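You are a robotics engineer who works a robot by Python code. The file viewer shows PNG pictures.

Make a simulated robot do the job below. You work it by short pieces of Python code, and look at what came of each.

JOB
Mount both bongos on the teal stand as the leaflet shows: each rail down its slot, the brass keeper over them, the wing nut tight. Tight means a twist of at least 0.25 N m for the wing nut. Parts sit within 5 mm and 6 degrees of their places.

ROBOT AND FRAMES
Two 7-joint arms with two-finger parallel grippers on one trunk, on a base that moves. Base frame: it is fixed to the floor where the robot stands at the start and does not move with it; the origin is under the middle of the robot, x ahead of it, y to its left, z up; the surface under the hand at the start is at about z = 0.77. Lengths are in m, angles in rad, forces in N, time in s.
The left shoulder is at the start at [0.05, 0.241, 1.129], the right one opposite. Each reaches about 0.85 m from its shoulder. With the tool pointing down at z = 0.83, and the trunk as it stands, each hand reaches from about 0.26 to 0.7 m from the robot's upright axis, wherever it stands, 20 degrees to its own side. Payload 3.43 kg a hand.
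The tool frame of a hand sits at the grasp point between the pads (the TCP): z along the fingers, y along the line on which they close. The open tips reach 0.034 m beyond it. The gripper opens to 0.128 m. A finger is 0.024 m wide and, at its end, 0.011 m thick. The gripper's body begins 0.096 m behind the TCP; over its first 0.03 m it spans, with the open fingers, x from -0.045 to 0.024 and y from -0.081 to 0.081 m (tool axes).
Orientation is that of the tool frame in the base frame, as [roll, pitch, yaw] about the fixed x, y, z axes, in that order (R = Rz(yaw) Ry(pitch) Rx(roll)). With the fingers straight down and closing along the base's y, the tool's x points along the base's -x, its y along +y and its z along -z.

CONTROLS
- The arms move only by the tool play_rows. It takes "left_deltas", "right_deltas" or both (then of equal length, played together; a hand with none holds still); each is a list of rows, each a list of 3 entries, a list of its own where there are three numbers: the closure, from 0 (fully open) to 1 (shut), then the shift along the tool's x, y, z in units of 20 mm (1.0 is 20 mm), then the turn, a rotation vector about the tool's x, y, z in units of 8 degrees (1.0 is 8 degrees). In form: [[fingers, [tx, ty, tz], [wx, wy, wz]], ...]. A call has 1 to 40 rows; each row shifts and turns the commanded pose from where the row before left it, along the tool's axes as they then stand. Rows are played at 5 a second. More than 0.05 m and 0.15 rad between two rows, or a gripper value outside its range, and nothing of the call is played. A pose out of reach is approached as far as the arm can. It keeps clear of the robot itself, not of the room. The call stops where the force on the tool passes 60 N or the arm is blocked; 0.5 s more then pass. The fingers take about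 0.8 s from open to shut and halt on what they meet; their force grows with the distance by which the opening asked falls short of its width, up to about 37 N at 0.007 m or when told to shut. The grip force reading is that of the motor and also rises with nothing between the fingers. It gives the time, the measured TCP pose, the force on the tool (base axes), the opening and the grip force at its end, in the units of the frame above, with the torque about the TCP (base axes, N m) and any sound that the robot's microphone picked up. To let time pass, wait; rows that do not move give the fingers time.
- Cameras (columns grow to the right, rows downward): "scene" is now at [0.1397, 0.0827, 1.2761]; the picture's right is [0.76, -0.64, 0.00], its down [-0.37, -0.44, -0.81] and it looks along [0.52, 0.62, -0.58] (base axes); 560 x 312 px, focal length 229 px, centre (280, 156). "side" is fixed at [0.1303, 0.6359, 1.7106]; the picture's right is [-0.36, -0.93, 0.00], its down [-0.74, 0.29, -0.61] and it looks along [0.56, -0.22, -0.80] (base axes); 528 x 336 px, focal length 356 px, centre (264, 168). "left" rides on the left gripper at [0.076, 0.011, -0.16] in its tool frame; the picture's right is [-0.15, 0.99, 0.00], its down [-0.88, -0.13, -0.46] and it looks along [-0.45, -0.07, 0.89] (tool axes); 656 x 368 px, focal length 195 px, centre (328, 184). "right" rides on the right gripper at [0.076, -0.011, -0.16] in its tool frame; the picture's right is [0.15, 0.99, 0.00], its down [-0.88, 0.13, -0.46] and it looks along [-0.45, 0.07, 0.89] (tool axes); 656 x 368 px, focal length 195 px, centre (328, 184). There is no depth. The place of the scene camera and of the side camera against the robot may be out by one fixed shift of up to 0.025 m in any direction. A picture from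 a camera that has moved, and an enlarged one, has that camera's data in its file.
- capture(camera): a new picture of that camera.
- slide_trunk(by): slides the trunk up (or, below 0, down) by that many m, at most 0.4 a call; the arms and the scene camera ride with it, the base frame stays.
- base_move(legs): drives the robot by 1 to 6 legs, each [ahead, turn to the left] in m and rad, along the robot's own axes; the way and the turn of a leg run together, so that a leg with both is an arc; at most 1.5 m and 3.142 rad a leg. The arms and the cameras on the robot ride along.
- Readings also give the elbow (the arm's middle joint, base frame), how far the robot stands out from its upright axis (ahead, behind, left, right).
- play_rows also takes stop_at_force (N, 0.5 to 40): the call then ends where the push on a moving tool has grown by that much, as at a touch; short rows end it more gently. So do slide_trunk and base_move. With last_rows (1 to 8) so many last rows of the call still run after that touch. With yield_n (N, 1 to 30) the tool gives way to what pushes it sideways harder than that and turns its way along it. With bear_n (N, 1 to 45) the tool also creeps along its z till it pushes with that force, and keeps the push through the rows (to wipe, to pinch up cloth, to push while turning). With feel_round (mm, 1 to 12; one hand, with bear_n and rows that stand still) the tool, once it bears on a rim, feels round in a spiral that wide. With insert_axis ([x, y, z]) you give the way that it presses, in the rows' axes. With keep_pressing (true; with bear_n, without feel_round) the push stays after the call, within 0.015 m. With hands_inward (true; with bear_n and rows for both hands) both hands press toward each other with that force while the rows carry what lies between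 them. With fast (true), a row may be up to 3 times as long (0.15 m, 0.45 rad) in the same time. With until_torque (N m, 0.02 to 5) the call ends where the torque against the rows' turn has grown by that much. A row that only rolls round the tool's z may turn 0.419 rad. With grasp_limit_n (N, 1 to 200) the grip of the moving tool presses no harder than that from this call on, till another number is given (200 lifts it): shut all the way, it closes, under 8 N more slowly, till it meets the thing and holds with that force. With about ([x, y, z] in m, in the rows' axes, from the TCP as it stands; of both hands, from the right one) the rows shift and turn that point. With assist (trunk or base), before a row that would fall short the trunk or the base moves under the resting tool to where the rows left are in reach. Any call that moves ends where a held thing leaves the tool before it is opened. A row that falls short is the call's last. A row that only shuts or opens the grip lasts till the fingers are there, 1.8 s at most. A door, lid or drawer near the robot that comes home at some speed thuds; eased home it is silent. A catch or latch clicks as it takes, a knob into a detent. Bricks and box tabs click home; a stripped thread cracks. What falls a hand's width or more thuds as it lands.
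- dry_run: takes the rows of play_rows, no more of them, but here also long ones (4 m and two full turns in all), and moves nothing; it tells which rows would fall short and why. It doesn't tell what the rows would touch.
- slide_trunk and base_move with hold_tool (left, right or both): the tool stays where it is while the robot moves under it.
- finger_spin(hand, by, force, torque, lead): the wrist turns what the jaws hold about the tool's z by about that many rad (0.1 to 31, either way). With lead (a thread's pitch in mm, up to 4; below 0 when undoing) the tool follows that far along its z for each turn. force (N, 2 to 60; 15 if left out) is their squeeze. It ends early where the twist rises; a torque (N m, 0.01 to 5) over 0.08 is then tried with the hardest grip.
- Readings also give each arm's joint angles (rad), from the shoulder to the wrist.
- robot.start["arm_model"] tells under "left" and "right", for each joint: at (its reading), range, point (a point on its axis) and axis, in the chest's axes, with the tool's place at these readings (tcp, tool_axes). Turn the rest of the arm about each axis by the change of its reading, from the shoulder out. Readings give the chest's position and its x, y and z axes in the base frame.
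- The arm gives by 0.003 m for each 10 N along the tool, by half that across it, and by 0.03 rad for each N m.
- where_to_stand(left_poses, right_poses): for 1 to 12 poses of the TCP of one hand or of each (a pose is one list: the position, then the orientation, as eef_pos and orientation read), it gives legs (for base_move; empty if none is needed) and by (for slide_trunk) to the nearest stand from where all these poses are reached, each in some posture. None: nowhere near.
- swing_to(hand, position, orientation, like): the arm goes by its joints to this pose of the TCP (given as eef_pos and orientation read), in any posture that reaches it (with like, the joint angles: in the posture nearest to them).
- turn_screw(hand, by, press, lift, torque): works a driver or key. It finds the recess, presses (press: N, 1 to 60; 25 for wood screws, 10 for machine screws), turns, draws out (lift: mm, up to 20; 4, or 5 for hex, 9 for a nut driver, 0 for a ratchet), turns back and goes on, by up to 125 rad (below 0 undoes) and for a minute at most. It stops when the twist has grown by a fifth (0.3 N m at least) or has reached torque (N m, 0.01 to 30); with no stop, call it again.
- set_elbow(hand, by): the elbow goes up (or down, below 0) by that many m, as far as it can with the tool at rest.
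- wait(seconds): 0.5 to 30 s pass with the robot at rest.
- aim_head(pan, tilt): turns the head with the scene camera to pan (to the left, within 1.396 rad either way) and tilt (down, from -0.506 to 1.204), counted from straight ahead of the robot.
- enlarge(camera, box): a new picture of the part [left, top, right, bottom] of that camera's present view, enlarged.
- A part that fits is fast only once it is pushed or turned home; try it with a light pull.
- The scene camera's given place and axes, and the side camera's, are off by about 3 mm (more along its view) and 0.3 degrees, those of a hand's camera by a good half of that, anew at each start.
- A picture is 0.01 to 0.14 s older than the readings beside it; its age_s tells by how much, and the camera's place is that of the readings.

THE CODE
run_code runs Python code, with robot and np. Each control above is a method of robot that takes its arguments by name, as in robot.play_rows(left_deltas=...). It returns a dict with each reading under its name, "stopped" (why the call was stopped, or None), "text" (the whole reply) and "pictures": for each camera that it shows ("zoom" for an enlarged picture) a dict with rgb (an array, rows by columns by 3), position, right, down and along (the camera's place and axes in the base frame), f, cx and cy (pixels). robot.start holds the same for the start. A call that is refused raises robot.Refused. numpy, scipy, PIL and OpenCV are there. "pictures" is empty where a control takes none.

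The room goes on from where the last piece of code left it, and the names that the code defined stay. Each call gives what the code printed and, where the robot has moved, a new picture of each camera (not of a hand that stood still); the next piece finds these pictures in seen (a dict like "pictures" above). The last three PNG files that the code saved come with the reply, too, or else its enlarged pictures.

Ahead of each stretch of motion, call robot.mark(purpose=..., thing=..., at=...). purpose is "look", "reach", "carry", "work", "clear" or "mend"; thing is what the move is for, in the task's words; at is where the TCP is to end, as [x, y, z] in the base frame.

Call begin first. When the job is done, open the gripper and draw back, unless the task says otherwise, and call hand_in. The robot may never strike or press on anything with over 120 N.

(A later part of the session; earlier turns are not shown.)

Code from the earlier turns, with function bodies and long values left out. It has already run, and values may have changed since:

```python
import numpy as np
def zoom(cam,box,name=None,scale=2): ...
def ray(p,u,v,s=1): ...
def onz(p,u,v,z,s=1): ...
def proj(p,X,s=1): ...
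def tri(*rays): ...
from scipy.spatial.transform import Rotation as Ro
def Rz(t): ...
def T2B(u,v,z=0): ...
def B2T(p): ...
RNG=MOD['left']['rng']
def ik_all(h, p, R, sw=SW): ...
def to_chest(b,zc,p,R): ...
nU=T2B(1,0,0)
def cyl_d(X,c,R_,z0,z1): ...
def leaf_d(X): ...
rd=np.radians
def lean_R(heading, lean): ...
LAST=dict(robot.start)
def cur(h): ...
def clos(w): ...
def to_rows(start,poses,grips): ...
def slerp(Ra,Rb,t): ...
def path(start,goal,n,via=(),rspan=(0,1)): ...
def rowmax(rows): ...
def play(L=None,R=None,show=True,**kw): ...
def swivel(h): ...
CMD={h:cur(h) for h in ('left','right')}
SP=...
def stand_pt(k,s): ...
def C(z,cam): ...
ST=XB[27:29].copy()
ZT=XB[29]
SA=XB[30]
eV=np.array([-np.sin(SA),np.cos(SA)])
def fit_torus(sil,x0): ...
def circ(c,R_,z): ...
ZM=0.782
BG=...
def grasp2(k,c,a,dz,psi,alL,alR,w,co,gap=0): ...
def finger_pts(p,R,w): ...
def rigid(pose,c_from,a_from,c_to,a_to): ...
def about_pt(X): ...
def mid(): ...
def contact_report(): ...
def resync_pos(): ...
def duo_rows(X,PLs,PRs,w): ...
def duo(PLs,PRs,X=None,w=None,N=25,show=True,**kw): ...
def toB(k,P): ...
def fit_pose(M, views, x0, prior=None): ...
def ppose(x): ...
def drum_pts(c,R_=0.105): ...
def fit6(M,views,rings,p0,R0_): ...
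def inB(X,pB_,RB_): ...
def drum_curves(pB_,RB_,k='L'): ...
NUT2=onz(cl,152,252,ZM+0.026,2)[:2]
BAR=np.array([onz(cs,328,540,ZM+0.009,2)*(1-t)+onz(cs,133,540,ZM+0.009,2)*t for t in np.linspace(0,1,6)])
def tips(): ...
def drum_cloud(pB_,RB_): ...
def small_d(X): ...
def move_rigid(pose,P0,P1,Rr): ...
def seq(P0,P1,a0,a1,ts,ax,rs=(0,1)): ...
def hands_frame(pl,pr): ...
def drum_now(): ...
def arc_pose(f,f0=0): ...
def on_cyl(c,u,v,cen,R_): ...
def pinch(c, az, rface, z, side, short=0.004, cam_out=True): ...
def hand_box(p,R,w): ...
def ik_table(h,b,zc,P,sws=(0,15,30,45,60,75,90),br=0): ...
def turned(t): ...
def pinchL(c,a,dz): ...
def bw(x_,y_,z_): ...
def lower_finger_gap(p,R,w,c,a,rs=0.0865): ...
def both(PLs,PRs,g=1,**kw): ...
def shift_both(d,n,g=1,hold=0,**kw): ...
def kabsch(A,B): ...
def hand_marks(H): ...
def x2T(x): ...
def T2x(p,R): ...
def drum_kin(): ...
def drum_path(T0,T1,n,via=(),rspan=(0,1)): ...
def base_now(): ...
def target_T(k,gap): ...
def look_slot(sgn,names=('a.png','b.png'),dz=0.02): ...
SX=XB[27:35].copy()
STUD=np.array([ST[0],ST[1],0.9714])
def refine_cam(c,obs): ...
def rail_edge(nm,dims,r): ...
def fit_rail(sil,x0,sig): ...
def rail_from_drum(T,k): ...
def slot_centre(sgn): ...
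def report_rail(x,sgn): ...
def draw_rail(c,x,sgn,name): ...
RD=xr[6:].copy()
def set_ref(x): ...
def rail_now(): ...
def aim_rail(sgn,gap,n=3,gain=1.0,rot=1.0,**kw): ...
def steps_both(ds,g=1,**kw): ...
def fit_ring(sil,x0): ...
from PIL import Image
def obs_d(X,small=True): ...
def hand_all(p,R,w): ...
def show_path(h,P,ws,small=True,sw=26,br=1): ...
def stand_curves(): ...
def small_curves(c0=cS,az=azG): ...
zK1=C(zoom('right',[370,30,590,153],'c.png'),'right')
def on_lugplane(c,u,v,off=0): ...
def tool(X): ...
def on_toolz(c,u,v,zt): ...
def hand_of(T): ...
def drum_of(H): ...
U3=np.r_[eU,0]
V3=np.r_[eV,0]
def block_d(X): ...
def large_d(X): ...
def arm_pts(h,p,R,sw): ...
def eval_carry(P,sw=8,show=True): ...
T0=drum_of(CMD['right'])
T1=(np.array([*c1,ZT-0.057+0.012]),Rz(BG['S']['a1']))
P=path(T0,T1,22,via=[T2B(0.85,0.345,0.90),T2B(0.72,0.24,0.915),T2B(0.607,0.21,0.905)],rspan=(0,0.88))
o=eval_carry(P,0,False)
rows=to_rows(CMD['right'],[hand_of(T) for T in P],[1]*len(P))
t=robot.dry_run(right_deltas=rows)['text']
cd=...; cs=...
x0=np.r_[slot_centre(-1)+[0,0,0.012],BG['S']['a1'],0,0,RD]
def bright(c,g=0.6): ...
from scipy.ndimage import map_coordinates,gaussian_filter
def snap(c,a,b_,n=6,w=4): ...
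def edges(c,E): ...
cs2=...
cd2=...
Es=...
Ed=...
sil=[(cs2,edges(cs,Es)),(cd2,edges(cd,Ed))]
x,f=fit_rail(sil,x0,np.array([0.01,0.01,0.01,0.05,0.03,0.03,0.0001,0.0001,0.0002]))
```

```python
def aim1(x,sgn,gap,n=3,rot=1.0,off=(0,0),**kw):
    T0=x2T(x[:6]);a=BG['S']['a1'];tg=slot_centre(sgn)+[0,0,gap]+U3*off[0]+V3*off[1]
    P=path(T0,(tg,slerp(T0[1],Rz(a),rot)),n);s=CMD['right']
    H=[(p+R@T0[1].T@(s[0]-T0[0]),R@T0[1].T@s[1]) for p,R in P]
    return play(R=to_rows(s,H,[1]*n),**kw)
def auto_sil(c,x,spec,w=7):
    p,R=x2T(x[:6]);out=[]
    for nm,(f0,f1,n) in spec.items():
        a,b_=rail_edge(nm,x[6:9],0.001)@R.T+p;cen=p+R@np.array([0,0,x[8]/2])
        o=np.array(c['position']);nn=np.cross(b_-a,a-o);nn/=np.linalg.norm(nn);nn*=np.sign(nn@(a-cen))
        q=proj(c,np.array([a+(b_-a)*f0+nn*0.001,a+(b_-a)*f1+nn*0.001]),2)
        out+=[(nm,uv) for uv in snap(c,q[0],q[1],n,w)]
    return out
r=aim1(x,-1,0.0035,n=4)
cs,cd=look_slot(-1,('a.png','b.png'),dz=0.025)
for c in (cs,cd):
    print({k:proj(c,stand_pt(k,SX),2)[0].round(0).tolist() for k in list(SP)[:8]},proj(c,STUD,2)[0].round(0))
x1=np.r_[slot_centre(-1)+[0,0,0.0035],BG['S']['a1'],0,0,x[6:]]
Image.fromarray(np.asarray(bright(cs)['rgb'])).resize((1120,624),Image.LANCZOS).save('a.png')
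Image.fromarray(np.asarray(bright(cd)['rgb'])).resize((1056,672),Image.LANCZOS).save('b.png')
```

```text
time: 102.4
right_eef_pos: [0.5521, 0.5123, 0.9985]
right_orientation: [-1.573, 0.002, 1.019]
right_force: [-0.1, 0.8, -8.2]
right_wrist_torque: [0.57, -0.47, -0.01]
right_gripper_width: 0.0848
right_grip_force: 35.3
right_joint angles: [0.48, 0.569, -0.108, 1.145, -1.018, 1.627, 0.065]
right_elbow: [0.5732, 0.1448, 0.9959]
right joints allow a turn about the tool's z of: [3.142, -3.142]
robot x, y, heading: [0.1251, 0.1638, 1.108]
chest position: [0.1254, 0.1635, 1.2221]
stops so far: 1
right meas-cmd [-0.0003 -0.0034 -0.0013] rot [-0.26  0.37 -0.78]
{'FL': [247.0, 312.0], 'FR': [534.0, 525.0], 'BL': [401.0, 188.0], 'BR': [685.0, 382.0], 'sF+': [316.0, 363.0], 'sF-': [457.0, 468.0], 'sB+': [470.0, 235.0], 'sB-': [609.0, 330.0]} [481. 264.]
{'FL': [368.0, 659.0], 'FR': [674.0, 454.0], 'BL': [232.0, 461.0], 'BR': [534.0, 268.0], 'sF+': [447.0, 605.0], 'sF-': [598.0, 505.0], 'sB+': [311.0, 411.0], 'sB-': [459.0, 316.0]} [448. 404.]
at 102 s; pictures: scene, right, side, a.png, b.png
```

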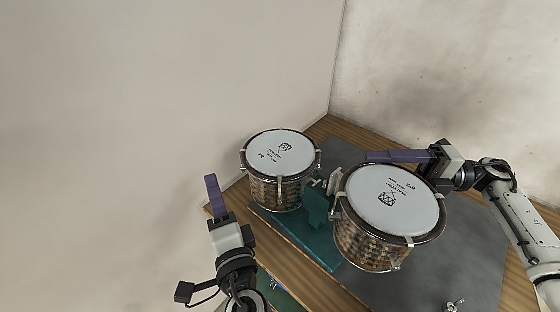

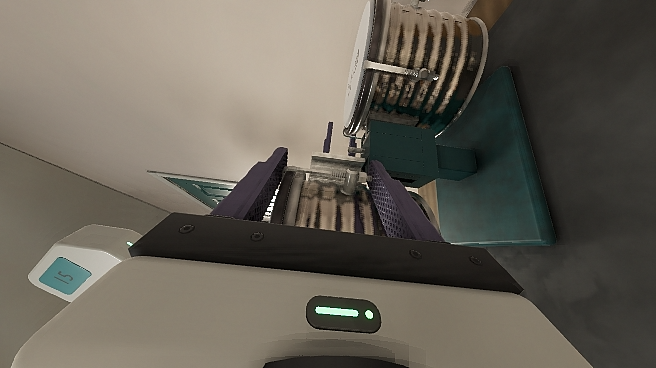

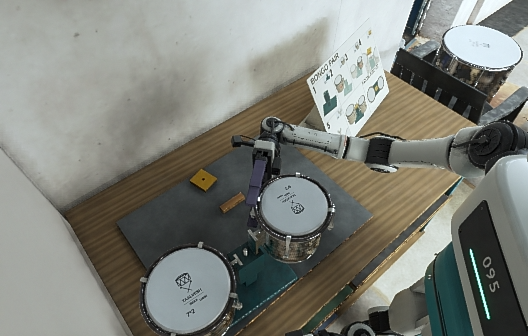

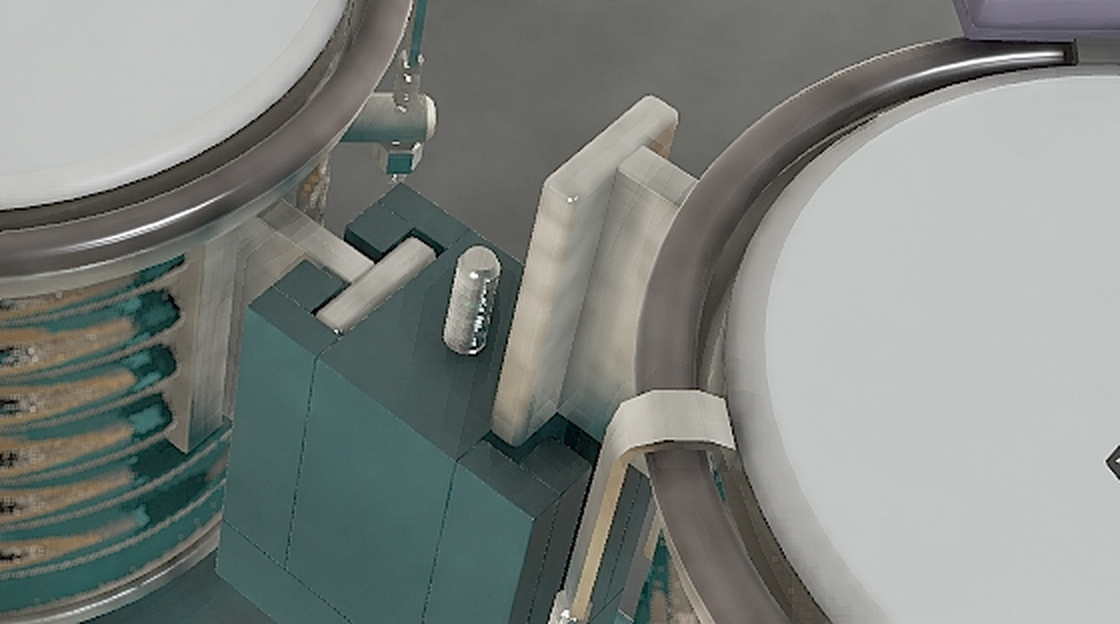

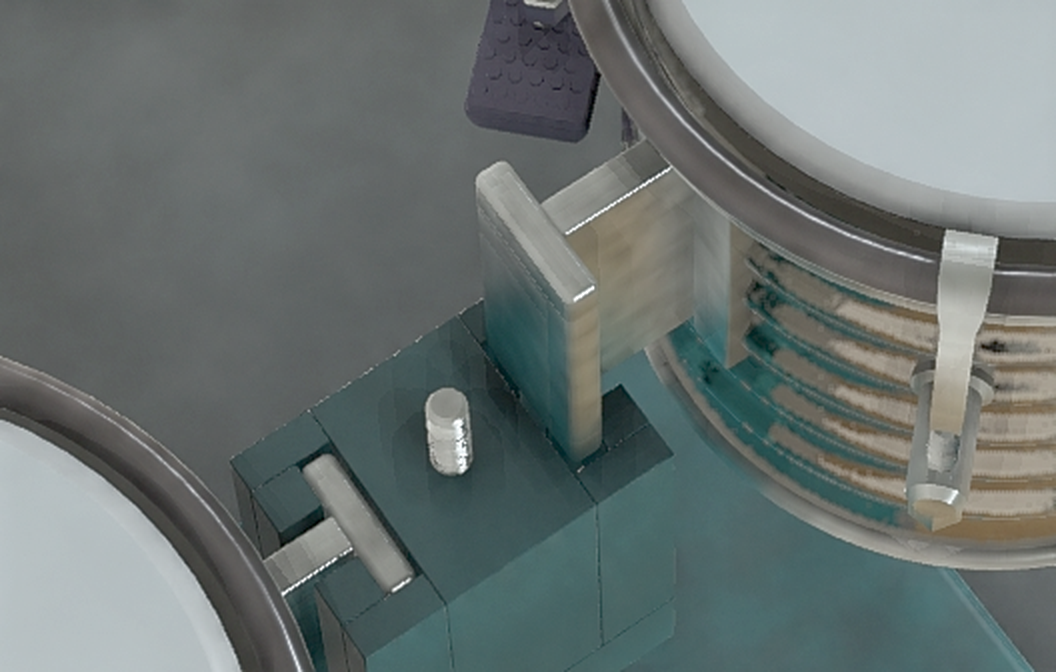

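```python
OS={'FL':(248,308),'FR':(533,521),'BL':(402,184),'sF+':(318,359),'sF-':(458,463),'sB+':(470,231),'stud':(480,261)}
OD={'FL':(368,659),'FR':(674,453),'BL':(231,461),'sF+':(446,605),'sF-':(597,504),'sB+':(311,409),'sB-':(459,314),'stud':(447,404)}
cs2=refine_cam(cs,OS);cd2=refine_cam(cd,OD)
Es={'++*':((541,197),(494,418),6),'+*+':((553,173),(640,103),4),'--*':((677,127),(672,150),2),'*-+':((659,99),(670,106),2),'*+-':((498,437),(509,444),2),'-*-':((527,439),(550,419),2)}
Ed={'+-*':((477,195),(484,328),5),'*-+':((484,170),(494,164),2),'-*+':((513,171),(537,202),2),'-+*':((601,385),(601,438),3),'*+-':((585,461),(595,454),2),'+*-':((494,356),(566,452),4)}
sil=[(cs2,edges(cs,Es)),(cd2,edges(cd,Ed))]
x,f=fit_rail(sil,x1,np.array([0.01,0.01,0.01,0.05,0.03,0.03,0.0001,0.0001,0.0002]));report_rail(x,-1);print(f.round(1))
draw_rail(bright(cs2),x,-1,'a.png');draw_rail(bright(cd2),x,-1,'b.png')
```

```text
cam [-0.01  0.19 -0.61 -0.06 -0.03 -0.02] res 1.0
cam [ 0.08 -0.1   0.25 -0.02 -0.   -0.01] res 1.2
foot off (back, left, up) mm [-0.67  0.57  3.23] yaw off -0.38 tilt [ 0.07 -0.03] dims [ 6.7665 30.3737 69.0887]
[ 0.3  0.2  0.2  0.3  0.3 -2.7 -0.3 -0.1  0.1  0.3  0.1  0.1 -0.7 -0.7
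 -0.5 -0.6 -0.1 -0.1  0.5 -0.9 -0.   0.4  0.3  0.5  0.6  0.3  0.3 -0.5
  0.5 -0.1  0.8  0.7 -0.2  0.7 -1.3  0.3 -0.1  0.  -0.  -0.1  0.  -0.
  0.2  0.2 -0.2]
at 102 s; pictures: a.png, b.png
```

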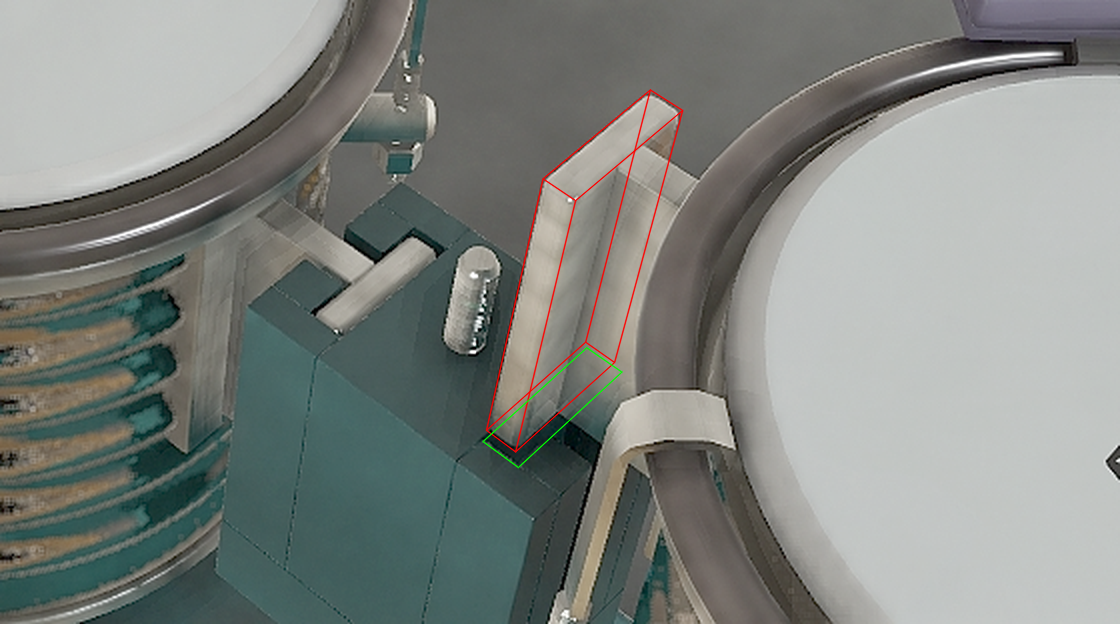

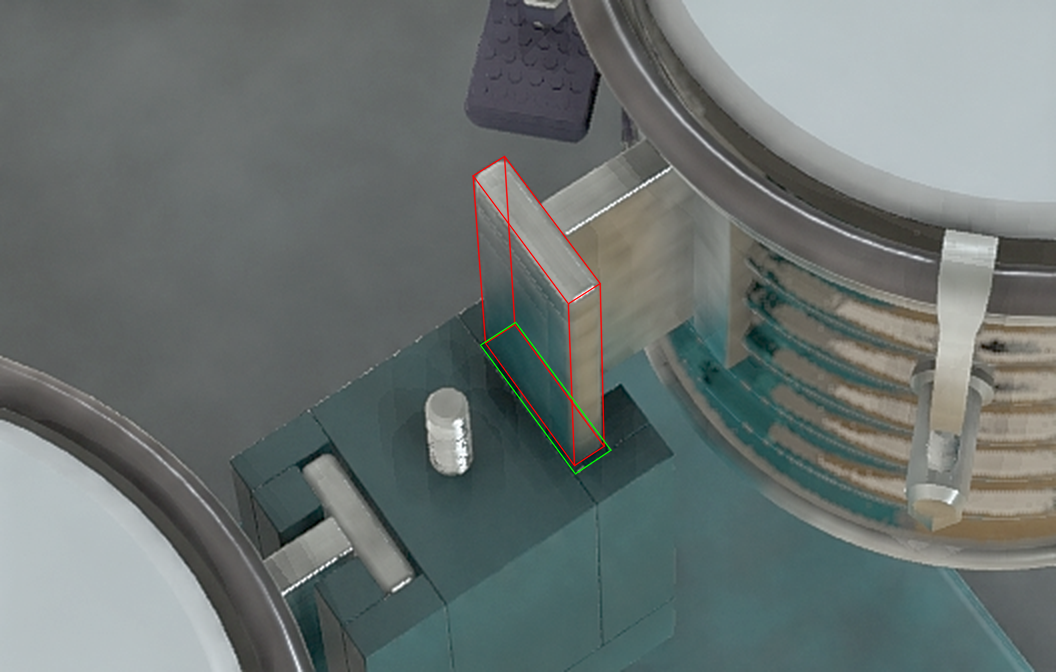

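```python
T0=x2T(x[:6]);s=CMD['right'];a=BG['S']['a1']
gaps=[0.0022,0.0005,-0.002,-0.005,-0.009]+list(np.arange(-0.014,-0.0645,-0.005))+[-0.067,-0.069,-0.071,-0.073]
H=[]
for g_ in gaps:
    p=slot_centre(-1)+[0,0,g_];R=slerp(T0[1],Rz(a),0.7)
    H.append((p+R@T0[1].T@(s[0]-T0[0]),R@T0[1].T@s[1]))
rows=to_rows(s,H,[1]*len(H));print(robot.dry_run(right_deltas=rows)['text'])
z_before=cur('right')[0][2]
robot.mark(purpose='carry',thing='small bongo',at=list(map(float,H[-3][0])))
r=play(R=rows,stop_at_force=7)
print('went down',z_before-cur('right')[0][2],r['stopped'])
cs,cd=look_slot(-1,('a.png','b.png'),dz=0.0)
```

```text
every row is in reach
time: 107.2
right_eef_pos: [0.5537, 0.5137, 0.9268]
right_orientation: [-1.57, 0.004, 1.031]
right_force: [-0.7, 0.0, -4.1]
right_wrist_torque: [0.61, -0.29, -0.13]
right_gripper_width: 0.0848
right_grip_force: 35.4
right_joint angles: [0.532, 0.506, -0.176, 0.85, -1.061, 1.705, -0.175]
right_elbow: [0.5652, 0.1701, 0.9968]
right joints allow a turn about the tool's z of: [3.316, -2.793]
robot x, y, heading: [0.1251, 0.1638, 1.108]
chest position: [0.1251, 0.1635, 1.2221]
stops so far: 1
stopped in row 20 (right hand): the force on the tool changed by as much as was asked; the commanded pose now lies on the row's line, as far along as the tool got
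right meas-cmd [0. 0. 0.] rot [0. 0. 0.]
went down 0.0717000000000001 stopped in row 20 (right hand): the force on the tool changed by as much as was asked; the commanded pose now lies on the row's line, as far along as the tool got
at 107 s; pictures: scene, right, side, a.png, b.png
```

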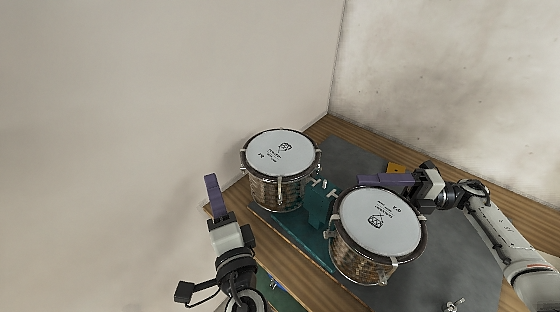

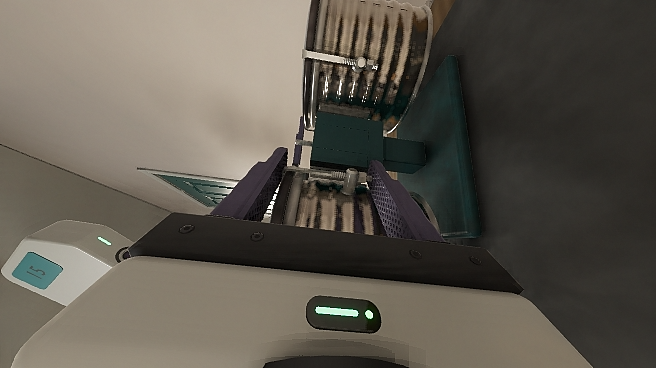

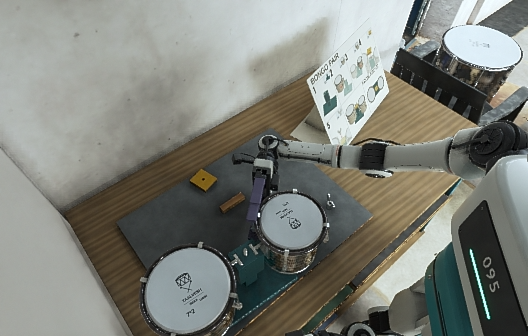

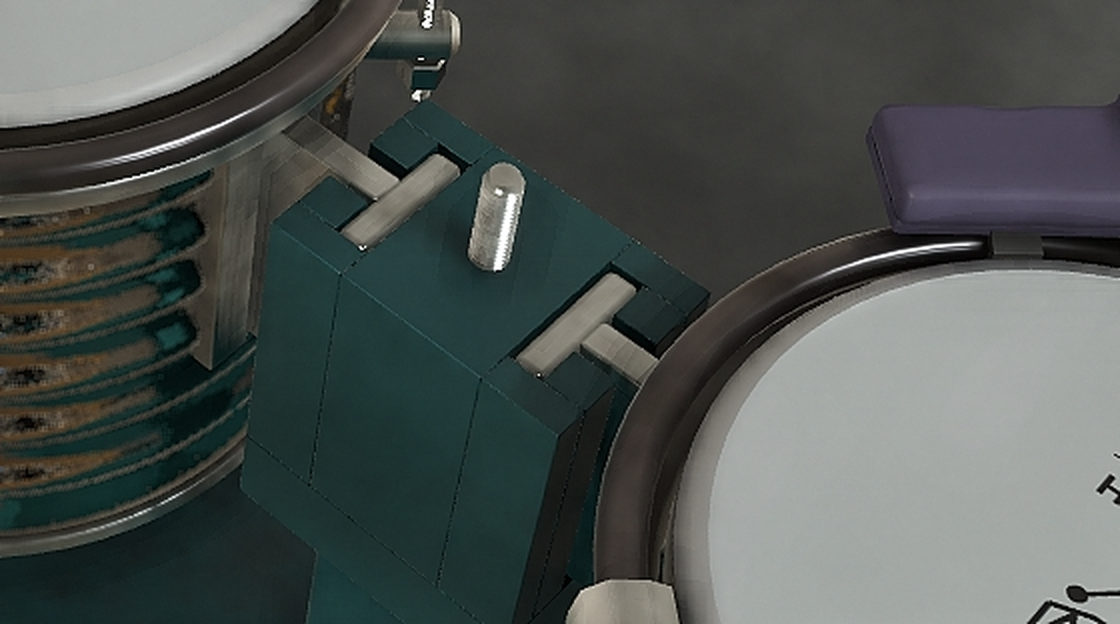

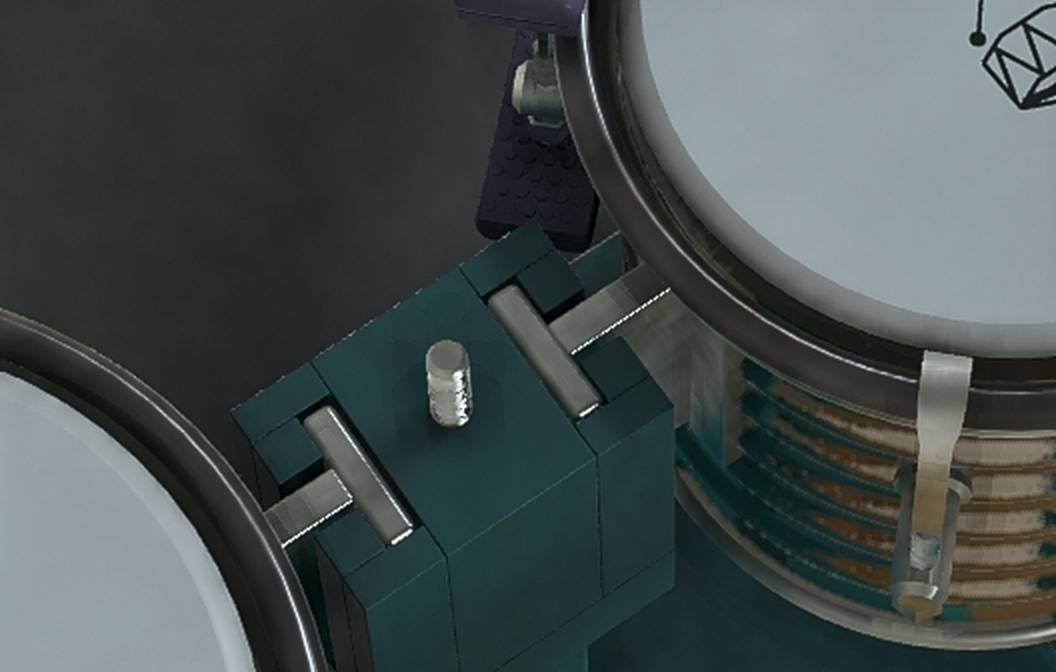

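```python
zT=C(zoom('right',[280,124,340,158],'a.png'),'right')
c=C(robot.capture(camera='side')['pictures']['side'],'side');u,v=proj(c,np.array([0.811,0.591,0.799]))[0]
zK=C(zoom('side',[int(u-44),int(v-22),int(u+44),int(v+34)],'b.png'),'side')
c=C(robot.capture(camera='side')['pictures']['side'],'side');u,v=proj(c,np.array([*NUT2,0.81]))[0]
zN=C(zoom('side',[int(u-44),int(v-28),int(u+44),int(v+28)],'c.png'),'side')
print(LAST['trunk travel left (down, up)'],RNG,swivel('right'))
b,zc=base_now()
KC=np.array([0.811,0.591,0.799]);aK=rd(34)
def keeper_pose(c,heading,lean,far):
    R=lean_R(heading,lean)@(Rz(np.pi) if far else np.eye(3))
    # lower tip corner 3 mm above the flange's foot, tip centre over the hole
    tip=np.array([c[0],c[1],c[2]-0.017+0.003+0.012*np.sin(lean)])+np.array([np.cos(heading),np.sin(heading),0])*0.003
    return tip-R[:,2]*0.034,R
for far in (0,1):
  for lean in (22,26,30,35):
    Pk=keeper_pose(KC,aK,rd(lean),far);Ps=keeper_pose(np.array([*ST,ZT+0.005]),SA+np.pi/2,rd(lean),far)
    print('far',far,'lean',lean,'rot from now',np.degrees(Ro.from_matrix(Pk[1]@CMD['right'][1].T).magnitude()).round(0))
    for dz in (0,-0.09):
      for P_ in (Pk,Ps):
        pc,Rc=to_chest(b,zc+dz,*P_);o=ik_all('right',pc,Rc,rd(np.array([20,40,60,80.])))
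        if o is None: print('   dz',dz,'unreachable');continue
        Q,E,mg,W,d=o;k=mg[:2,1].argmax();print('   dz',dz,'d %.3f'%d,'br',k,mg[k].round(2),Q[k,1].round(2))
```

```text
[-0.393, 0.008] [[-1.1519  2.9671]
 [-0.4014  2.5656]
 [-2.5656  2.5656]
 [ 0.0349  2.5133]
 [-2.8623  2.8623]
 [-2.0071  2.0071]
 [-3.002   3.002 ]] (np.float64(36.0), np.float64(0.5722191699204947))
far 0 lean 22 rot from now 178.0
   dz 0 d 0.599 br 0 [0.5 0.5 0.5 0.5] [ 1.02  0.37 -0.56  0.54  0.48 -1.13  0.5 ]
   dz 0 d 0.394 br 0 [0.01 0.2  0.43 0.64] [ 0.77  0.44 -0.59  1.87  0.86 -1.81  0.11]
   dz -0.09 d 0.578 br 0 [0.57 0.61 0.7  0.76] [ 1.06  0.45 -0.54  0.8   0.5  -1.39  0.54]
   dz -0.09 d 0.397 br 0 [-0.18  0.03  0.29  0.56] [ 0.99  0.41 -0.57  1.86  1.01 -1.98  0.2 ]
far 0 lean 26 rot from now 179.0
   dz 0 d 0.585 br 0 [0.68 0.68 0.68 0.68] [ 0.92  0.4  -0.53  0.72  0.41 -1.14  0.58]
   dz 0 d 0.380 br 0 [0.07 0.26 0.5  0.58] [ 0.71  0.47 -0.56  1.93  0.85 -1.74  0.1 ]
   dz -0.09 d 0.563 br 0 [0.58 0.63 0.71 0.83] [ 0.98  0.48 -0.52  0.94  0.45 -1.38  0.59]
   dz -0.09 d 0.382 br 0 [-0.13  0.09  0.35  0.59] [ 0.94  0.45 -0.54  1.92  1.   -1.92  0.2 ]
far 0 lean 30 rot from now 176.0
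   dz 0 d 0.573 br 0 [0.69 0.81 0.81 0.81] [ 0.84  0.43 -0.51  0.84  0.35 -1.12  0.64]
   dz 0 d 0.367 br 0 [0.14 0.34 0.53 0.53] [ 0.66  0.5  -0.53  1.98  0.85 -1.67  0.09]
   dz -0.09 d 0.548 br 0 [0.6  0.65 0.73 0.86] [ 0.91  0.49 -0.49  1.05  0.39 -1.36  0.64]
   dz -0.09 d 0.368 br 0 [-0.07  0.16  0.42  0.53] [ 0.89  0.49 -0.51  1.98  1.   -1.85  0.19]
far 0 lean 35 rot from now 173.0
   dz 0 d 0.559 br 0 [0.69 0.84 0.93 0.93] [ 0.76  0.44 -0.49  0.96  0.26 -1.09  0.71]
   dz 0 d 0.353 br 0 [0.23 0.43 0.47 0.47] [ 0.57  0.54 -0.49  2.04  0.84 -1.57  0.07]
   dz -0.09 d 0.532 br 0 [0.65 0.68 0.77 0.89] [ 0.83  0.51 -0.47  1.16  0.32 -1.32  0.69]
   dz -0.09 d 0.350 br 0 [0.01 0.24 0.46 0.46] [ 0.82  0.53 -0.47  2.05  0.99 -1.76  0.18]
far 1 lean 22 rot from now 99.0
   dz 0 d 0.599 br 0 [0.27 0.36 0.45 0.5 ] [ 1.02  0.37 -0.56  0.54  0.48 -1.13 -2.64]
   dz 0 d 0.394 br 1 [0.01 0.2  0.43 0.64] [ 0.77  0.44 -0.59  1.87 -2.28  1.81  0.11]
   dz -0.09 d 0.578 br 0 [0.27 0.4  0.51 0.6 ] [ 1.06  0.45 -0.54  0.8   0.5  -1.39 -2.6 ]
   dz -0.09 d 0.397 br 0 [-0.18  0.03  0.18  0.25] [ 0.99  0.41 -0.57  1.86  1.01 -1.98 -2.94]
far 1 lean 26 rot from now 101.0
   dz 0 d 0.585 br 0 [0.31 0.44 0.56 0.66] [ 0.92  0.4  -0.53  0.72  0.41 -1.14 -2.56]
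   dz 0 d 0.380 br 1 [0.07 0.26 0.5  0.58] [ 0.71  0.47 -0.56  1.93 -2.29  1.74  0.1 ]
   dz -0.09 d 0.563 br 0 [0.3  0.45 0.59 0.7 ] [ 0.98  0.48 -0.52  0.94  0.45 -1.38 -2.55]
   dz -0.09 d 0.382 br 1 [-0.13  0.09  0.35  0.59] [ 0.94  0.45 -0.54  1.92 -2.14  1.92  0.2 ]
far 1 lean 30 rot from now 102.0
   dz 0 d 0.573 br 0 [0.34 0.5  0.64 0.77] [ 0.84  0.43 -0.51  0.84  0.35 -1.12 -2.5 ]
   dz 0 d 0.367 br 1 [0.14 0.34 0.53 0.53] [ 0.66  0.5  -0.53  1.98 -2.3   1.67  0.09]
   dz -0.09 d 0.548 br 0 [0.32 0.5  0.65 0.79] [ 0.91  0.49 -0.49  1.05  0.39 -1.36 -2.51]
   dz -0.09 d 0.368 br 1 [-0.07  0.16  0.42  0.53] [ 0.89  0.49 -0.51  1.98 -2.14  1.85  0.19]
far 1 lean 35 rot from now 105.0
   dz 0 d 0.559 br 0 [0.39 0.57 0.74 0.91] [ 0.76  0.44 -0.49  0.96  0.26 -1.09 -2.43]
   dz 0 d 0.353 br 1 [0.23 0.43 0.47 0.47] [ 0.57  0.54 -0.49  2.04 -2.31  1.57  0.07]
   dz -0.09 d 0.532 br 0 [0.35 0.55 0.73 0.89] [ 0.83  0.51 -0.47  1.16  0.32 -1.32 -2.45]
   dz -0.09 d 0.350 br 1 [0.01 0.24 0.46 0.46] [ 0.82  0.53 -0.47  2.05 -2.15  1.76  0.18]
at 107 s; pictures: a.png, b.png, c.png
```

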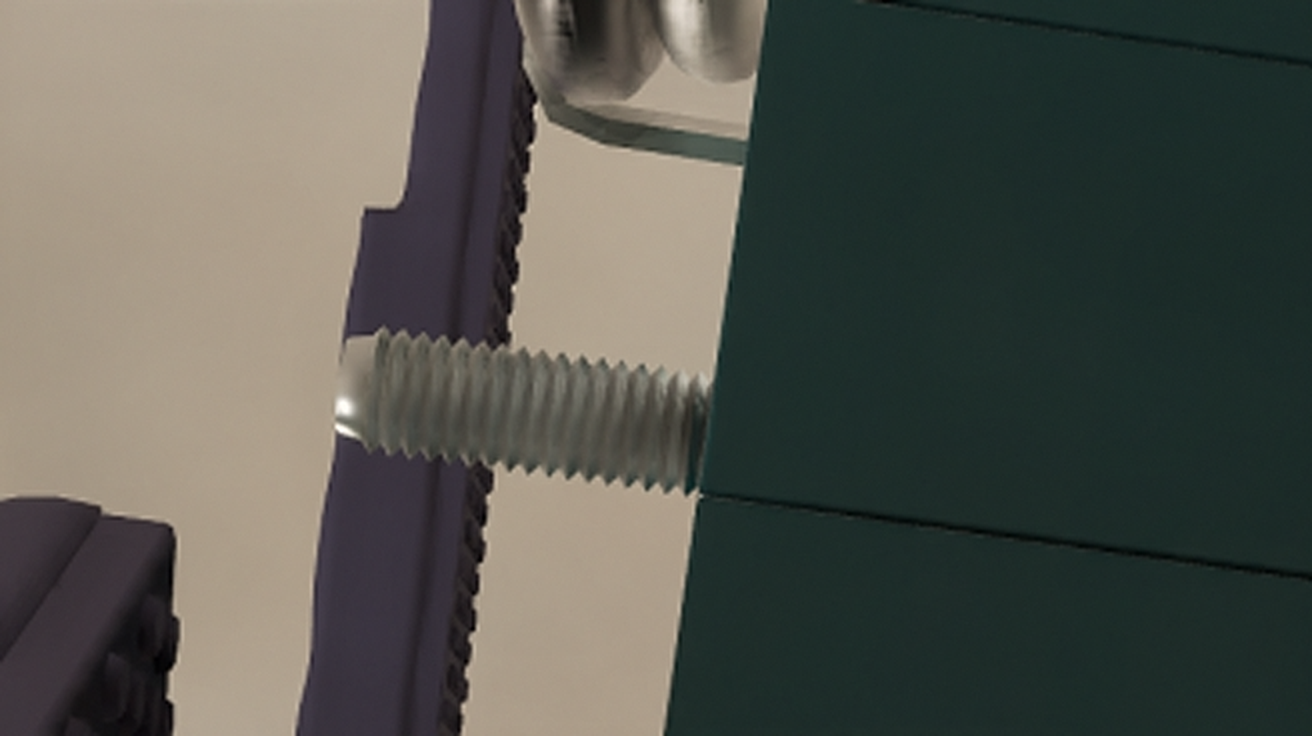

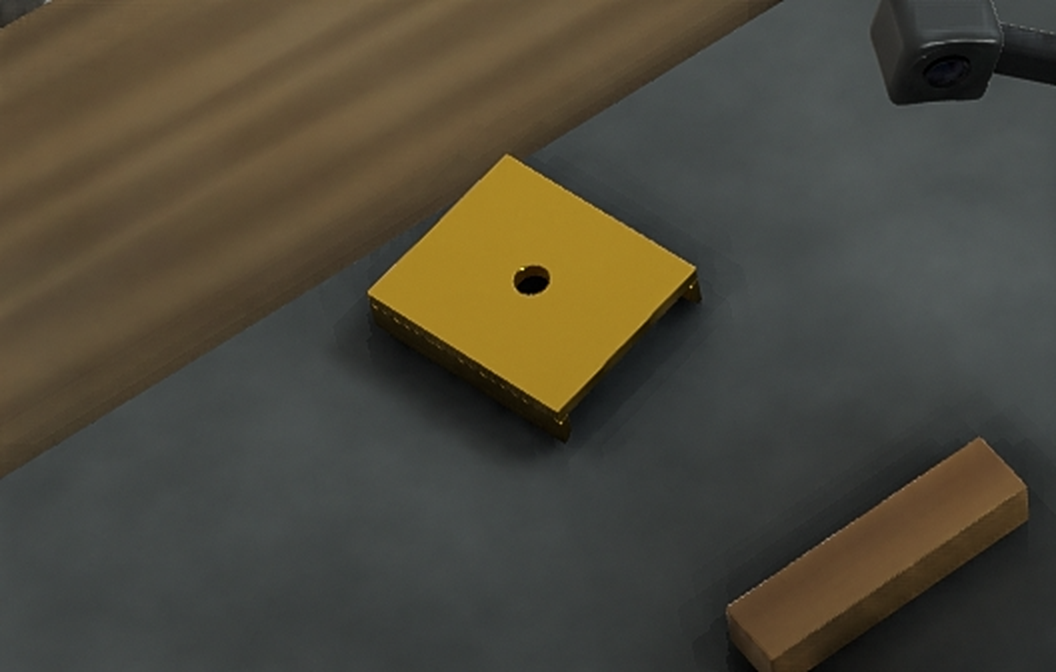

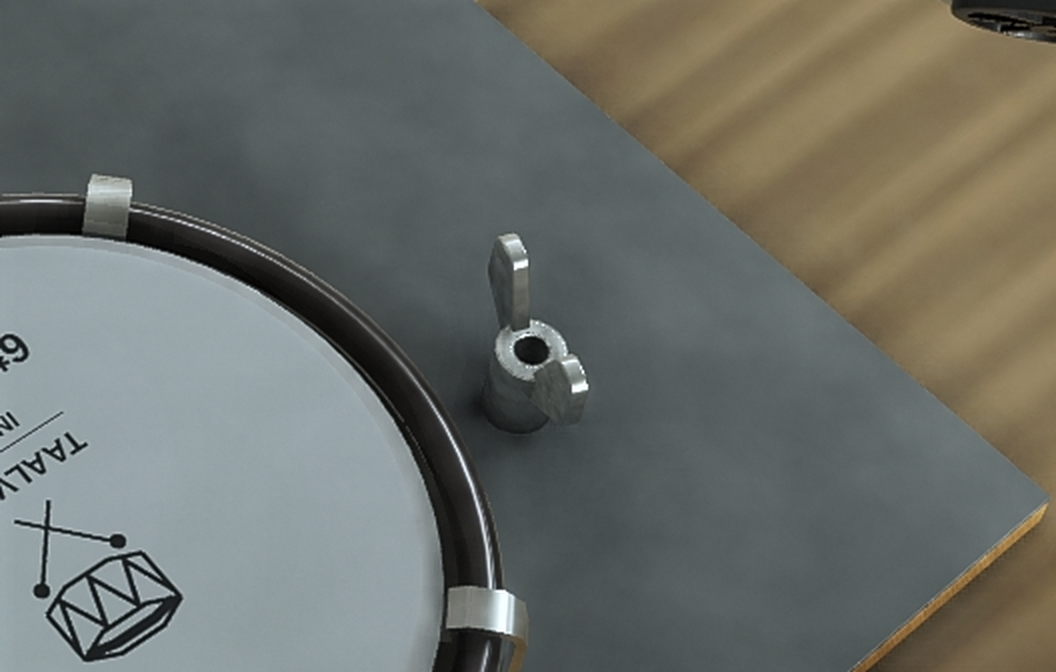

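```python
K2=np.array([onz(zK,*uv,0.799,2) for uv in((507,155),(697,268),(559,412),(368,293),(531,280))]);print(K2,K2[:4].mean(0))
for i in range(4):
    d=K2[(i+1)%4]-K2[i];print(np.linalg.norm(d).round(4),np.degrees(np.arctan2(d[1],d[0])).round(1))
for a,b_ in (((603,52),(507,155)),((808,330),(697,268)),((465,697),(559,412)),((363,423),(368,293)),((528,386),(531,280))): print(tri(ray(zK1,*a,2),ray(zK,*b_,2)))
print('foot',onz(zK,566,441,ZM,2),onz(zK,702,301,ZM,2),onz(zK,373,322,ZM,2))
print('hole',np.linalg.norm(onz(zK,513,280,0.799,2)-onz(zK,550,280,0.799,2)))
KC=np.array([*K2[:4].mean(0)[:2],0.799]);LK=rd(26)
GK=keeper_pose(KC+[0,0,0.001],aK,LK,1);PK=(GK[0]+np.array([0,0,0.055])-GK[1][:,2]*0.01,GK[1])
cS1=ST-eV*0.129
s=CMD['right'];n_=s[1][:,0]
P=path(s,PK,18,via=[s[0]+n_*0.05-s[1][:,2]*0.015,T2B(0.86,0.32,0.96)],rspan=(0.14,0.95))
ws=[0.108]*6+list(np.linspace(0.108,0.08,9))+[0.08]*3
def small1_d(X): return np.minimum.reduce([cyl_d(X,cS1,0.0865,0.947,0.970),cyl_d(X,cS1,0.077,0.82,0.95)]+[cyl_d(X,cS1+0.092*np.array([np.cos(BG['S']['a1']+rd(a)),np.sin(BG['S']['a1']+rd(a))]),0.007,0.885,0.970) for a in (45,135,225,315)])
def show2(P,ws,sws=(36,50,65),br=1):
    for (p,R),w in zip(P,ws):
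        X=hand_all(p,R,w);d={'S':small1_d(X).min(),'L':large_d(X).min(),'blk':block_d(X).min(),'bar':(np.linalg.norm(X[:,None]-BAR[None],axis=-1)-0.013).min(),'mat':X[:,2].min()-ZM,'leaf':leaf_d(X).min(),'back':(1.13-X@nU).min()}
        k=sorted(d,key=d.get)[:2];pc,Rc=to_chest(b,zc,p,R);o=ik_all('right',pc,Rc,rd(np.array(sws,float)))
        print(B2T(p).round(3),{a:round(float(d[a]),3) for a in k},'unreach' if o is None else (round(o[4],3),o[2][br].round(2),o[0][br,1].round(2)))
show2(P+[GK],ws+[0.08])
rows=to_rows(s,[s]+P,[clos(0.108)]+[clos(w) for w in ws]);print(rowmax(rows));print(robot.dry_run(right_deltas=rows+to_rows(PK,path(PK,GK,3),[0.4]*3))['text'])
```

```text
[[0.8522 0.5878 0.799 ]
 [0.7982 0.551  0.799 ]
 [0.7674 0.5969 0.799 ]
 [0.8214 0.6334 0.799 ]
 [0.8102 0.5926 0.799 ]] [0.8098 0.5923 0.799 ]
0.0653 -145.8
0.0553 123.9
0.0652 34.1
0.0551 -56.0
(array([0.8582, 0.5871, 0.7936]), [0.0014106699576191992, 0.0014106699576193254])
(array([0.8035, 0.5504, 0.7934]), [0.0009802294876794556, 0.0009802294876795406])
(array([0.7722, 0.5967, 0.7935]), [0.000872676670028067, 0.0008726766700281839])
(array([0.8264, 0.6333, 0.7943]), [0.0011348403874216837, 0.0011348403874218247])
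(array([0.8154, 0.5922, 0.7938]), [0.00111856366379475, 0.0011185636637946863])
foot [0.7698 0.5966 0.782 ] [0.7997 0.551  0.782 ] [0.8245 0.6342 0.782 ]
hole 0.009677029087053882
[0.689 0.319 0.927] {'S': 0.006, 'blk': 0.03} (np.float64(0.576), array([0.29, 0.37, 0.44]), array([ 0.59,  0.6 , -0.43,  0.82, -0.84,  1.63, -0.25]))
[0.694 0.321 0.927] {'S': 0.011, 'blk': 0.033} (np.float64(0.581), array([0.28, 0.36, 0.42]), array([ 0.62,  0.59, -0.45,  0.77, -0.84,  1.65, -0.26]))
[0.702 0.323 0.928] {'S': 0.011, 'blk': 0.038} (np.float64(0.587), array([0.26, 0.33, 0.39]), array([ 0.67,  0.58, -0.47,  0.69, -0.84,  1.68, -0.28]))
[0.712 0.325 0.929] {'S': 0.013, 'blk': 0.048} (np.float64(0.59), array([0.26, 0.33, 0.39]), array([ 0.7 ,  0.58, -0.48,  0.66, -0.86,  1.68, -0.28]))
[0.725 0.326 0.93 ] {'S': 0.021, 'bar': 0.061} (np.float64(0.577), array([0.35, 0.44, 0.51]), array([ 0.67,  0.63, -0.45,  0.8 , -0.95,  1.57, -0.19]))
[0.741 0.327 0.931] {'S': 0.034, 'mat': 0.071} (np.float64(0.564), array([0.43, 0.53, 0.62]), array([ 0.65,  0.68, -0.42,  0.92, -1.06,  1.48, -0.09]))
[0.759 0.327 0.933] {'S': 0.05, 'bar': 0.07} (np.float64(0.551), array([0.48, 0.6 , 0.71]), array([ 0.66,  0.71, -0.4 ,  1.02, -1.19,  1.41,  0.03]))
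[0.779 0.327 0.934] {'bar': 0.059, 'S': 0.068} (np.float64(0.541), array([0.52, 0.65, 0.78]), array([ 0.68,  0.74, -0.4 ,  1.1 , -1.34,  1.36,  0.14]))
[0.8   0.325 0.934] {'bar': 0.058, 'mat': 0.077} (np.float64(0.532), array([0.54, 0.68, 0.82]), array([ 0.71,  0.76, -0.42,  1.16, -1.51,  1.33,  0.26]))
[0.822 0.324 0.933] {'bar': 0.059, 'mat': 0.08} (np.float64(0.527), array([0.55, 0.69, 0.84]), array([ 0.76,  0.76, -0.45,  1.19, -1.68,  1.32,  0.37]))
[0.843 0.321 0.93 ] {'bar': 0.068, 'mat': 0.083} (np.float64(0.525), array([0.55, 0.68, 0.83]), array([ 0.81,  0.74, -0.49,  1.21, -1.85,  1.33,  0.46]))
[0.864 0.319 0.926] {'bar': 0.081, 'mat': 0.085} (np.float64(0.526), array([0.55, 0.67, 0.81]), array([ 0.85,  0.72, -0.53,  1.2 , -2.02,  1.34,  0.53]))
[0.882 0.316 0.92 ] {'mat': 0.085, 'bar': 0.094} (np.float64(0.53), array([0.49, 0.65, 0.78]), array([ 0.89,  0.68, -0.58,  1.18, -2.18,  1.35,  0.59]))
[0.899 0.314 0.913] {'mat': 0.084, 'bar': 0.101} (np.float64(0.536), array([0.35, 0.54, 0.73]), array([ 0.92,  0.64, -0.62,  1.14, -2.32,  1.36,  0.64]))
[0.912 0.312 0.905] {'mat': 0.082, 'bar': 0.101} (np.float64(0.543), array([0.22, 0.41, 0.61]), array([ 0.95,  0.6 , -0.65,  1.09, -2.45,  1.36,  0.68]))
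[0.923 0.311 0.898] {'mat': 0.079, 'bar': 0.104} (np.float64(0.551), array([0.11, 0.31, 0.51]), array([ 0.97,  0.55, -0.68,  1.03, -2.56,  1.36,  0.71]))
[0.932 0.309 0.891] {'mat': 0.073, 'bar': 0.107} (np.float64(0.558), array([0.1 , 0.29, 0.49]), array([ 0.98,  0.54, -0.69,  0.97, -2.57,  1.33,  0.69]))
[0.938 0.309 0.886] {'mat': 0.068, 'bar': 0.108} (np.float64(0.564), array([0.1 , 0.29, 0.49]), array([ 0.99,  0.53, -0.69,  0.93, -2.57,  1.3 ,  0.68]))
[0.942 0.31  0.822] {'mat': 0.004, 'bar': 0.084} (np.float64(0.585), array([0.08, 0.27, 0.47]), array([ 0.96,  0.45, -0.71,  0.72, -2.59,  1.11,  0.64]))
(np.float64(0.021898431020681425), np.float64(0.16473237541221886))
every row is in reach
at 107 s; pictures: scene, side
```

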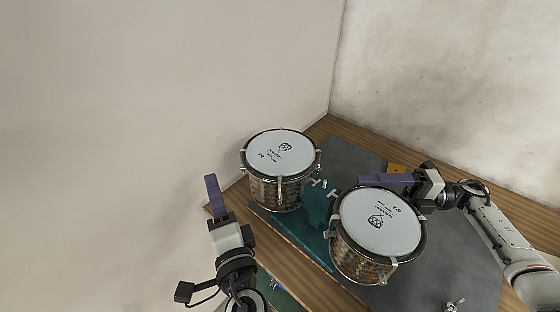

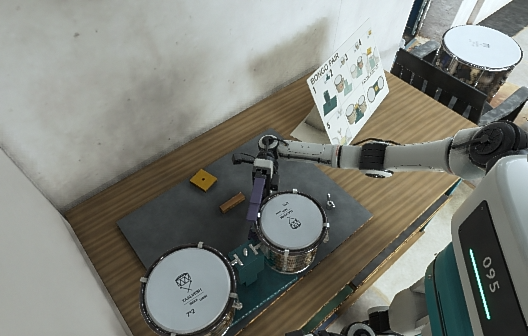

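```python
KC=np.array([0.812,0.592,0.796]);KH=0.014
def keeper_pose(c,heading,lean,far=1,low=0.003):
    R=lean_R(heading,lean)@(Rz(np.pi) if far else np.eye(3))
    tip=np.array([c[0],c[1],c[2]-KH+low+0.012*np.sin(lean)])+np.array([np.cos(heading),np.sin(heading),0])*0.003
    return tip-R[:,2]*0.034,R
GK=keeper_pose(KC,aK,LK);PK=(GK[0]+np.array([0,0,0.04])-GK[1][:,2]*0.005,GK[1])
s=CMD['right'];n_=s[1][:,0]
C1=(s[0]+n_*0.035+np.array([0,0,0.003]),s[1]@np.eye(3))
C1=(C1[0],slerp(s[1],PK[1],0.03))
Pc=path(s,C1,3)
P=path(C1,PK,17,via=[C1[0]+n_*0.02+np.array([0.02,-0.01,0.01]),T2B(0.88,0.315,0.95)],rspan=(0.0,0.97))
ws=[0.108]*3+list(np.linspace(0.108,0.078,11))+[0.078]*3
show2(Pc+P+[GK],[0.108]*3+ws+[0.078])
r1=to_rows(s,[s]+Pc,[clos(0.108)]*4);r2=to_rows(C1,P,[clos(w) for w in ws]);print(rowmax(r1),rowmax(r2))
t=robot.dry_run(right_deltas=r1+r2+to_rows(PK,path(PK,GK,3),[0.4]*3))['text'];print(t)
if t.startswith('every row') and rowmax(r2)[1]<0.15:
    robot.mark(purpose='clear',thing='small bongo',at=list(map(float,C1[0])))
    r=play(R=r1,show=False);print(r['stopped'],r['right_force'])
    if not r['stopped']:
        robot.mark(purpose='reach',thing='brass keeper',at=list(map(float,GK[0])))
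        r=play(R=r2)
        zK3=C(zoom('right',[210,90,450,225],'a.png'),'right')
```

```text
[0.693 0.324 0.928] {'S': 0.011, 'blk': 0.03} (np.float64(0.577), array([0.3 , 0.38, 0.45]), array([ 0.61,  0.6 , -0.44,  0.8 , -0.85,  1.63, -0.24]))
[0.704 0.334 0.929] {'S': 0.012, 'blk': 0.038} (np.float64(0.585), array([0.3 , 0.38, 0.44]), array([ 0.68,  0.58, -0.48,  0.72, -0.86,  1.63, -0.26]))
[0.712 0.34  0.93 ] {'S': 0.019, 'blk': 0.045} (np.float64(0.59), array([0.3 , 0.37, 0.43]), array([ 0.72,  0.57, -0.51,  0.67, -0.87,  1.64, -0.27]))
[0.714 0.34  0.93 ] {'S': 0.021, 'blk': 0.049} (np.float64(0.583), array([0.34, 0.42, 0.49]), array([ 0.7 ,  0.59, -0.49,  0.74, -0.9 ,  1.59, -0.22]))
[0.719 0.34  0.932] {'S': 0.024, 'blk': 0.056} (np.float64(0.574), array([0.39, 0.48, 0.55]), array([ 0.67,  0.62, -0.47,  0.83, -0.95,  1.53, -0.17]))
[0.726 0.339 0.933] {'S': 0.03, 'blk': 0.059} (np.float64(0.564), array([0.43, 0.53, 0.63]), array([ 0.65,  0.65, -0.44,  0.93, -1.01,  1.47, -0.1 ]))
[0.735 0.338 0.934] {'S': 0.036, 'blk': 0.065} (np.float64(0.553), array([0.48, 0.59, 0.7 ]), array([ 0.64,  0.68, -0.42,  1.01, -1.1 ,  1.42, -0.02]))
[0.748 0.336 0.935] {'S': 0.046, 'L': 0.067} (np.float64(0.543), array([0.51, 0.64, 0.76]), array([ 0.64,  0.71, -0.4 ,  1.09, -1.2 ,  1.37,  0.07]))
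[0.764 0.334 0.936] {'S': 0.058, 'bar': 0.069} (np.float64(0.534), array([0.53, 0.67, 0.8 ]), array([ 0.65,  0.74, -0.4 ,  1.15, -1.32,  1.34,  0.16]))
[0.783 0.331 0.936] {'bar': 0.062, 'S': 0.074} (np.float64(0.528), array([0.55, 0.69, 0.83]), array([ 0.68,  0.75, -0.41,  1.19, -1.46,  1.32,  0.25]))
[0.804 0.328 0.934] {'bar': 0.06, 'mat': 0.081} (np.float64(0.524), array([0.55, 0.69, 0.84]), array([ 0.72,  0.76, -0.43,  1.21, -1.6 ,  1.32,  0.34]))
[0.826 0.324 0.931] {'bar': 0.06, 'mat': 0.081} (np.float64(0.524), array([0.55, 0.69, 0.84]), array([ 0.77,  0.75, -0.46,  1.22, -1.75,  1.32,  0.41]))
[0.849 0.321 0.926] {'bar': 0.068, 'mat': 0.081} (np.float64(0.526), array([0.55, 0.68, 0.83]), array([ 0.82,  0.73, -0.5 ,  1.2 , -1.89,  1.32,  0.47]))
[0.87  0.318 0.919] {'mat': 0.079, 'bar': 0.08} (np.float64(0.53), array([0.56, 0.68, 0.82]), array([ 0.86,  0.71, -0.54,  1.17, -2.04,  1.33,  0.52]))
[0.889 0.315 0.91 ] {'mat': 0.076, 'bar': 0.092} (np.float64(0.536), array([0.5 , 0.68, 0.81]), array([ 0.89,  0.67, -0.58,  1.13, -2.18,  1.33,  0.56]))
[0.905 0.313 0.9  ] {'mat': 0.071, 'bar': 0.095} (np.float64(0.544), array([0.37, 0.56, 0.75]), array([ 0.92,  0.63, -0.61,  1.08, -2.31,  1.32,  0.6 ]))
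[0.919 0.311 0.89 ] {'mat': 0.066, 'bar': 0.095} (np.float64(0.552), array([0.25, 0.44, 0.64]), array([ 0.94,  0.59, -0.65,  1.02, -2.42,  1.31,  0.63]))
[0.929 0.31  0.88 ] {'mat': 0.06, 'bar': 0.098} (np.float64(0.559), array([0.16, 0.35, 0.55]), array([ 0.96,  0.55, -0.67,  0.96, -2.51,  1.29,  0.66]))
[0.937 0.309 0.872] {'mat': 0.054, 'bar': 0.101} (np.float64(0.566), array([0.09, 0.28, 0.48]), array([ 0.97,  0.52, -0.69,  0.9 , -2.58,  1.27,  0.68]))
[0.942 0.308 0.865] {'mat': 0.047, 'bar': 0.103} (np.float64(0.572), array([0.09, 0.28, 0.49]), array([ 0.98,  0.51, -0.7 ,  0.86, -2.58,  1.24,  0.66]))
[0.944 0.309 0.821] {'mat': 0.003, 'bar': 0.085} (np.float64(0.586), array([0.08, 0.27, 0.48]), array([ 0.97,  0.45, -0.71,  0.7 , -2.59,  1.1 ,  0.63]))
(np.float64(0.015509733606611793), np.float64(0.023299787008368694)) (np.float64(0.02302510856644275), np.float64(0.14166739828304645))
every row is in reach
None [-0.4, -0.2, 0.3]
time: 113.4
right_eef_pos: [0.8033, 0.5817, 0.8653]
right_orientation: [3.14, -0.457, 0.59]
right_force: [-1.3, -0.3, 0.2]
right_wrist_torque: [-0.03, 0.0, 0.0]
right_gripper_width: 0.0775
right_grip_force: 0.1
right_joint angles: [1.03, 0.553, -0.859, 0.859, -2.466, 1.197, 0.719]
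right_elbow: [0.6057, 0.2459, 1.0973]
right joints allow a turn about the tool's z of: [2.443, -3.84]
robot x, y, heading: [0.1251, 0.1638, 1.108]
chest position: [0.1259, 0.1632, 1.2215]
stops so far: 1
right meas-cmd [ 0.003  -0.0024 -0.    ] rot [ 0.03 -0.2  -0.24]
at 113 s; pictures: scene, right, side, a.png
```

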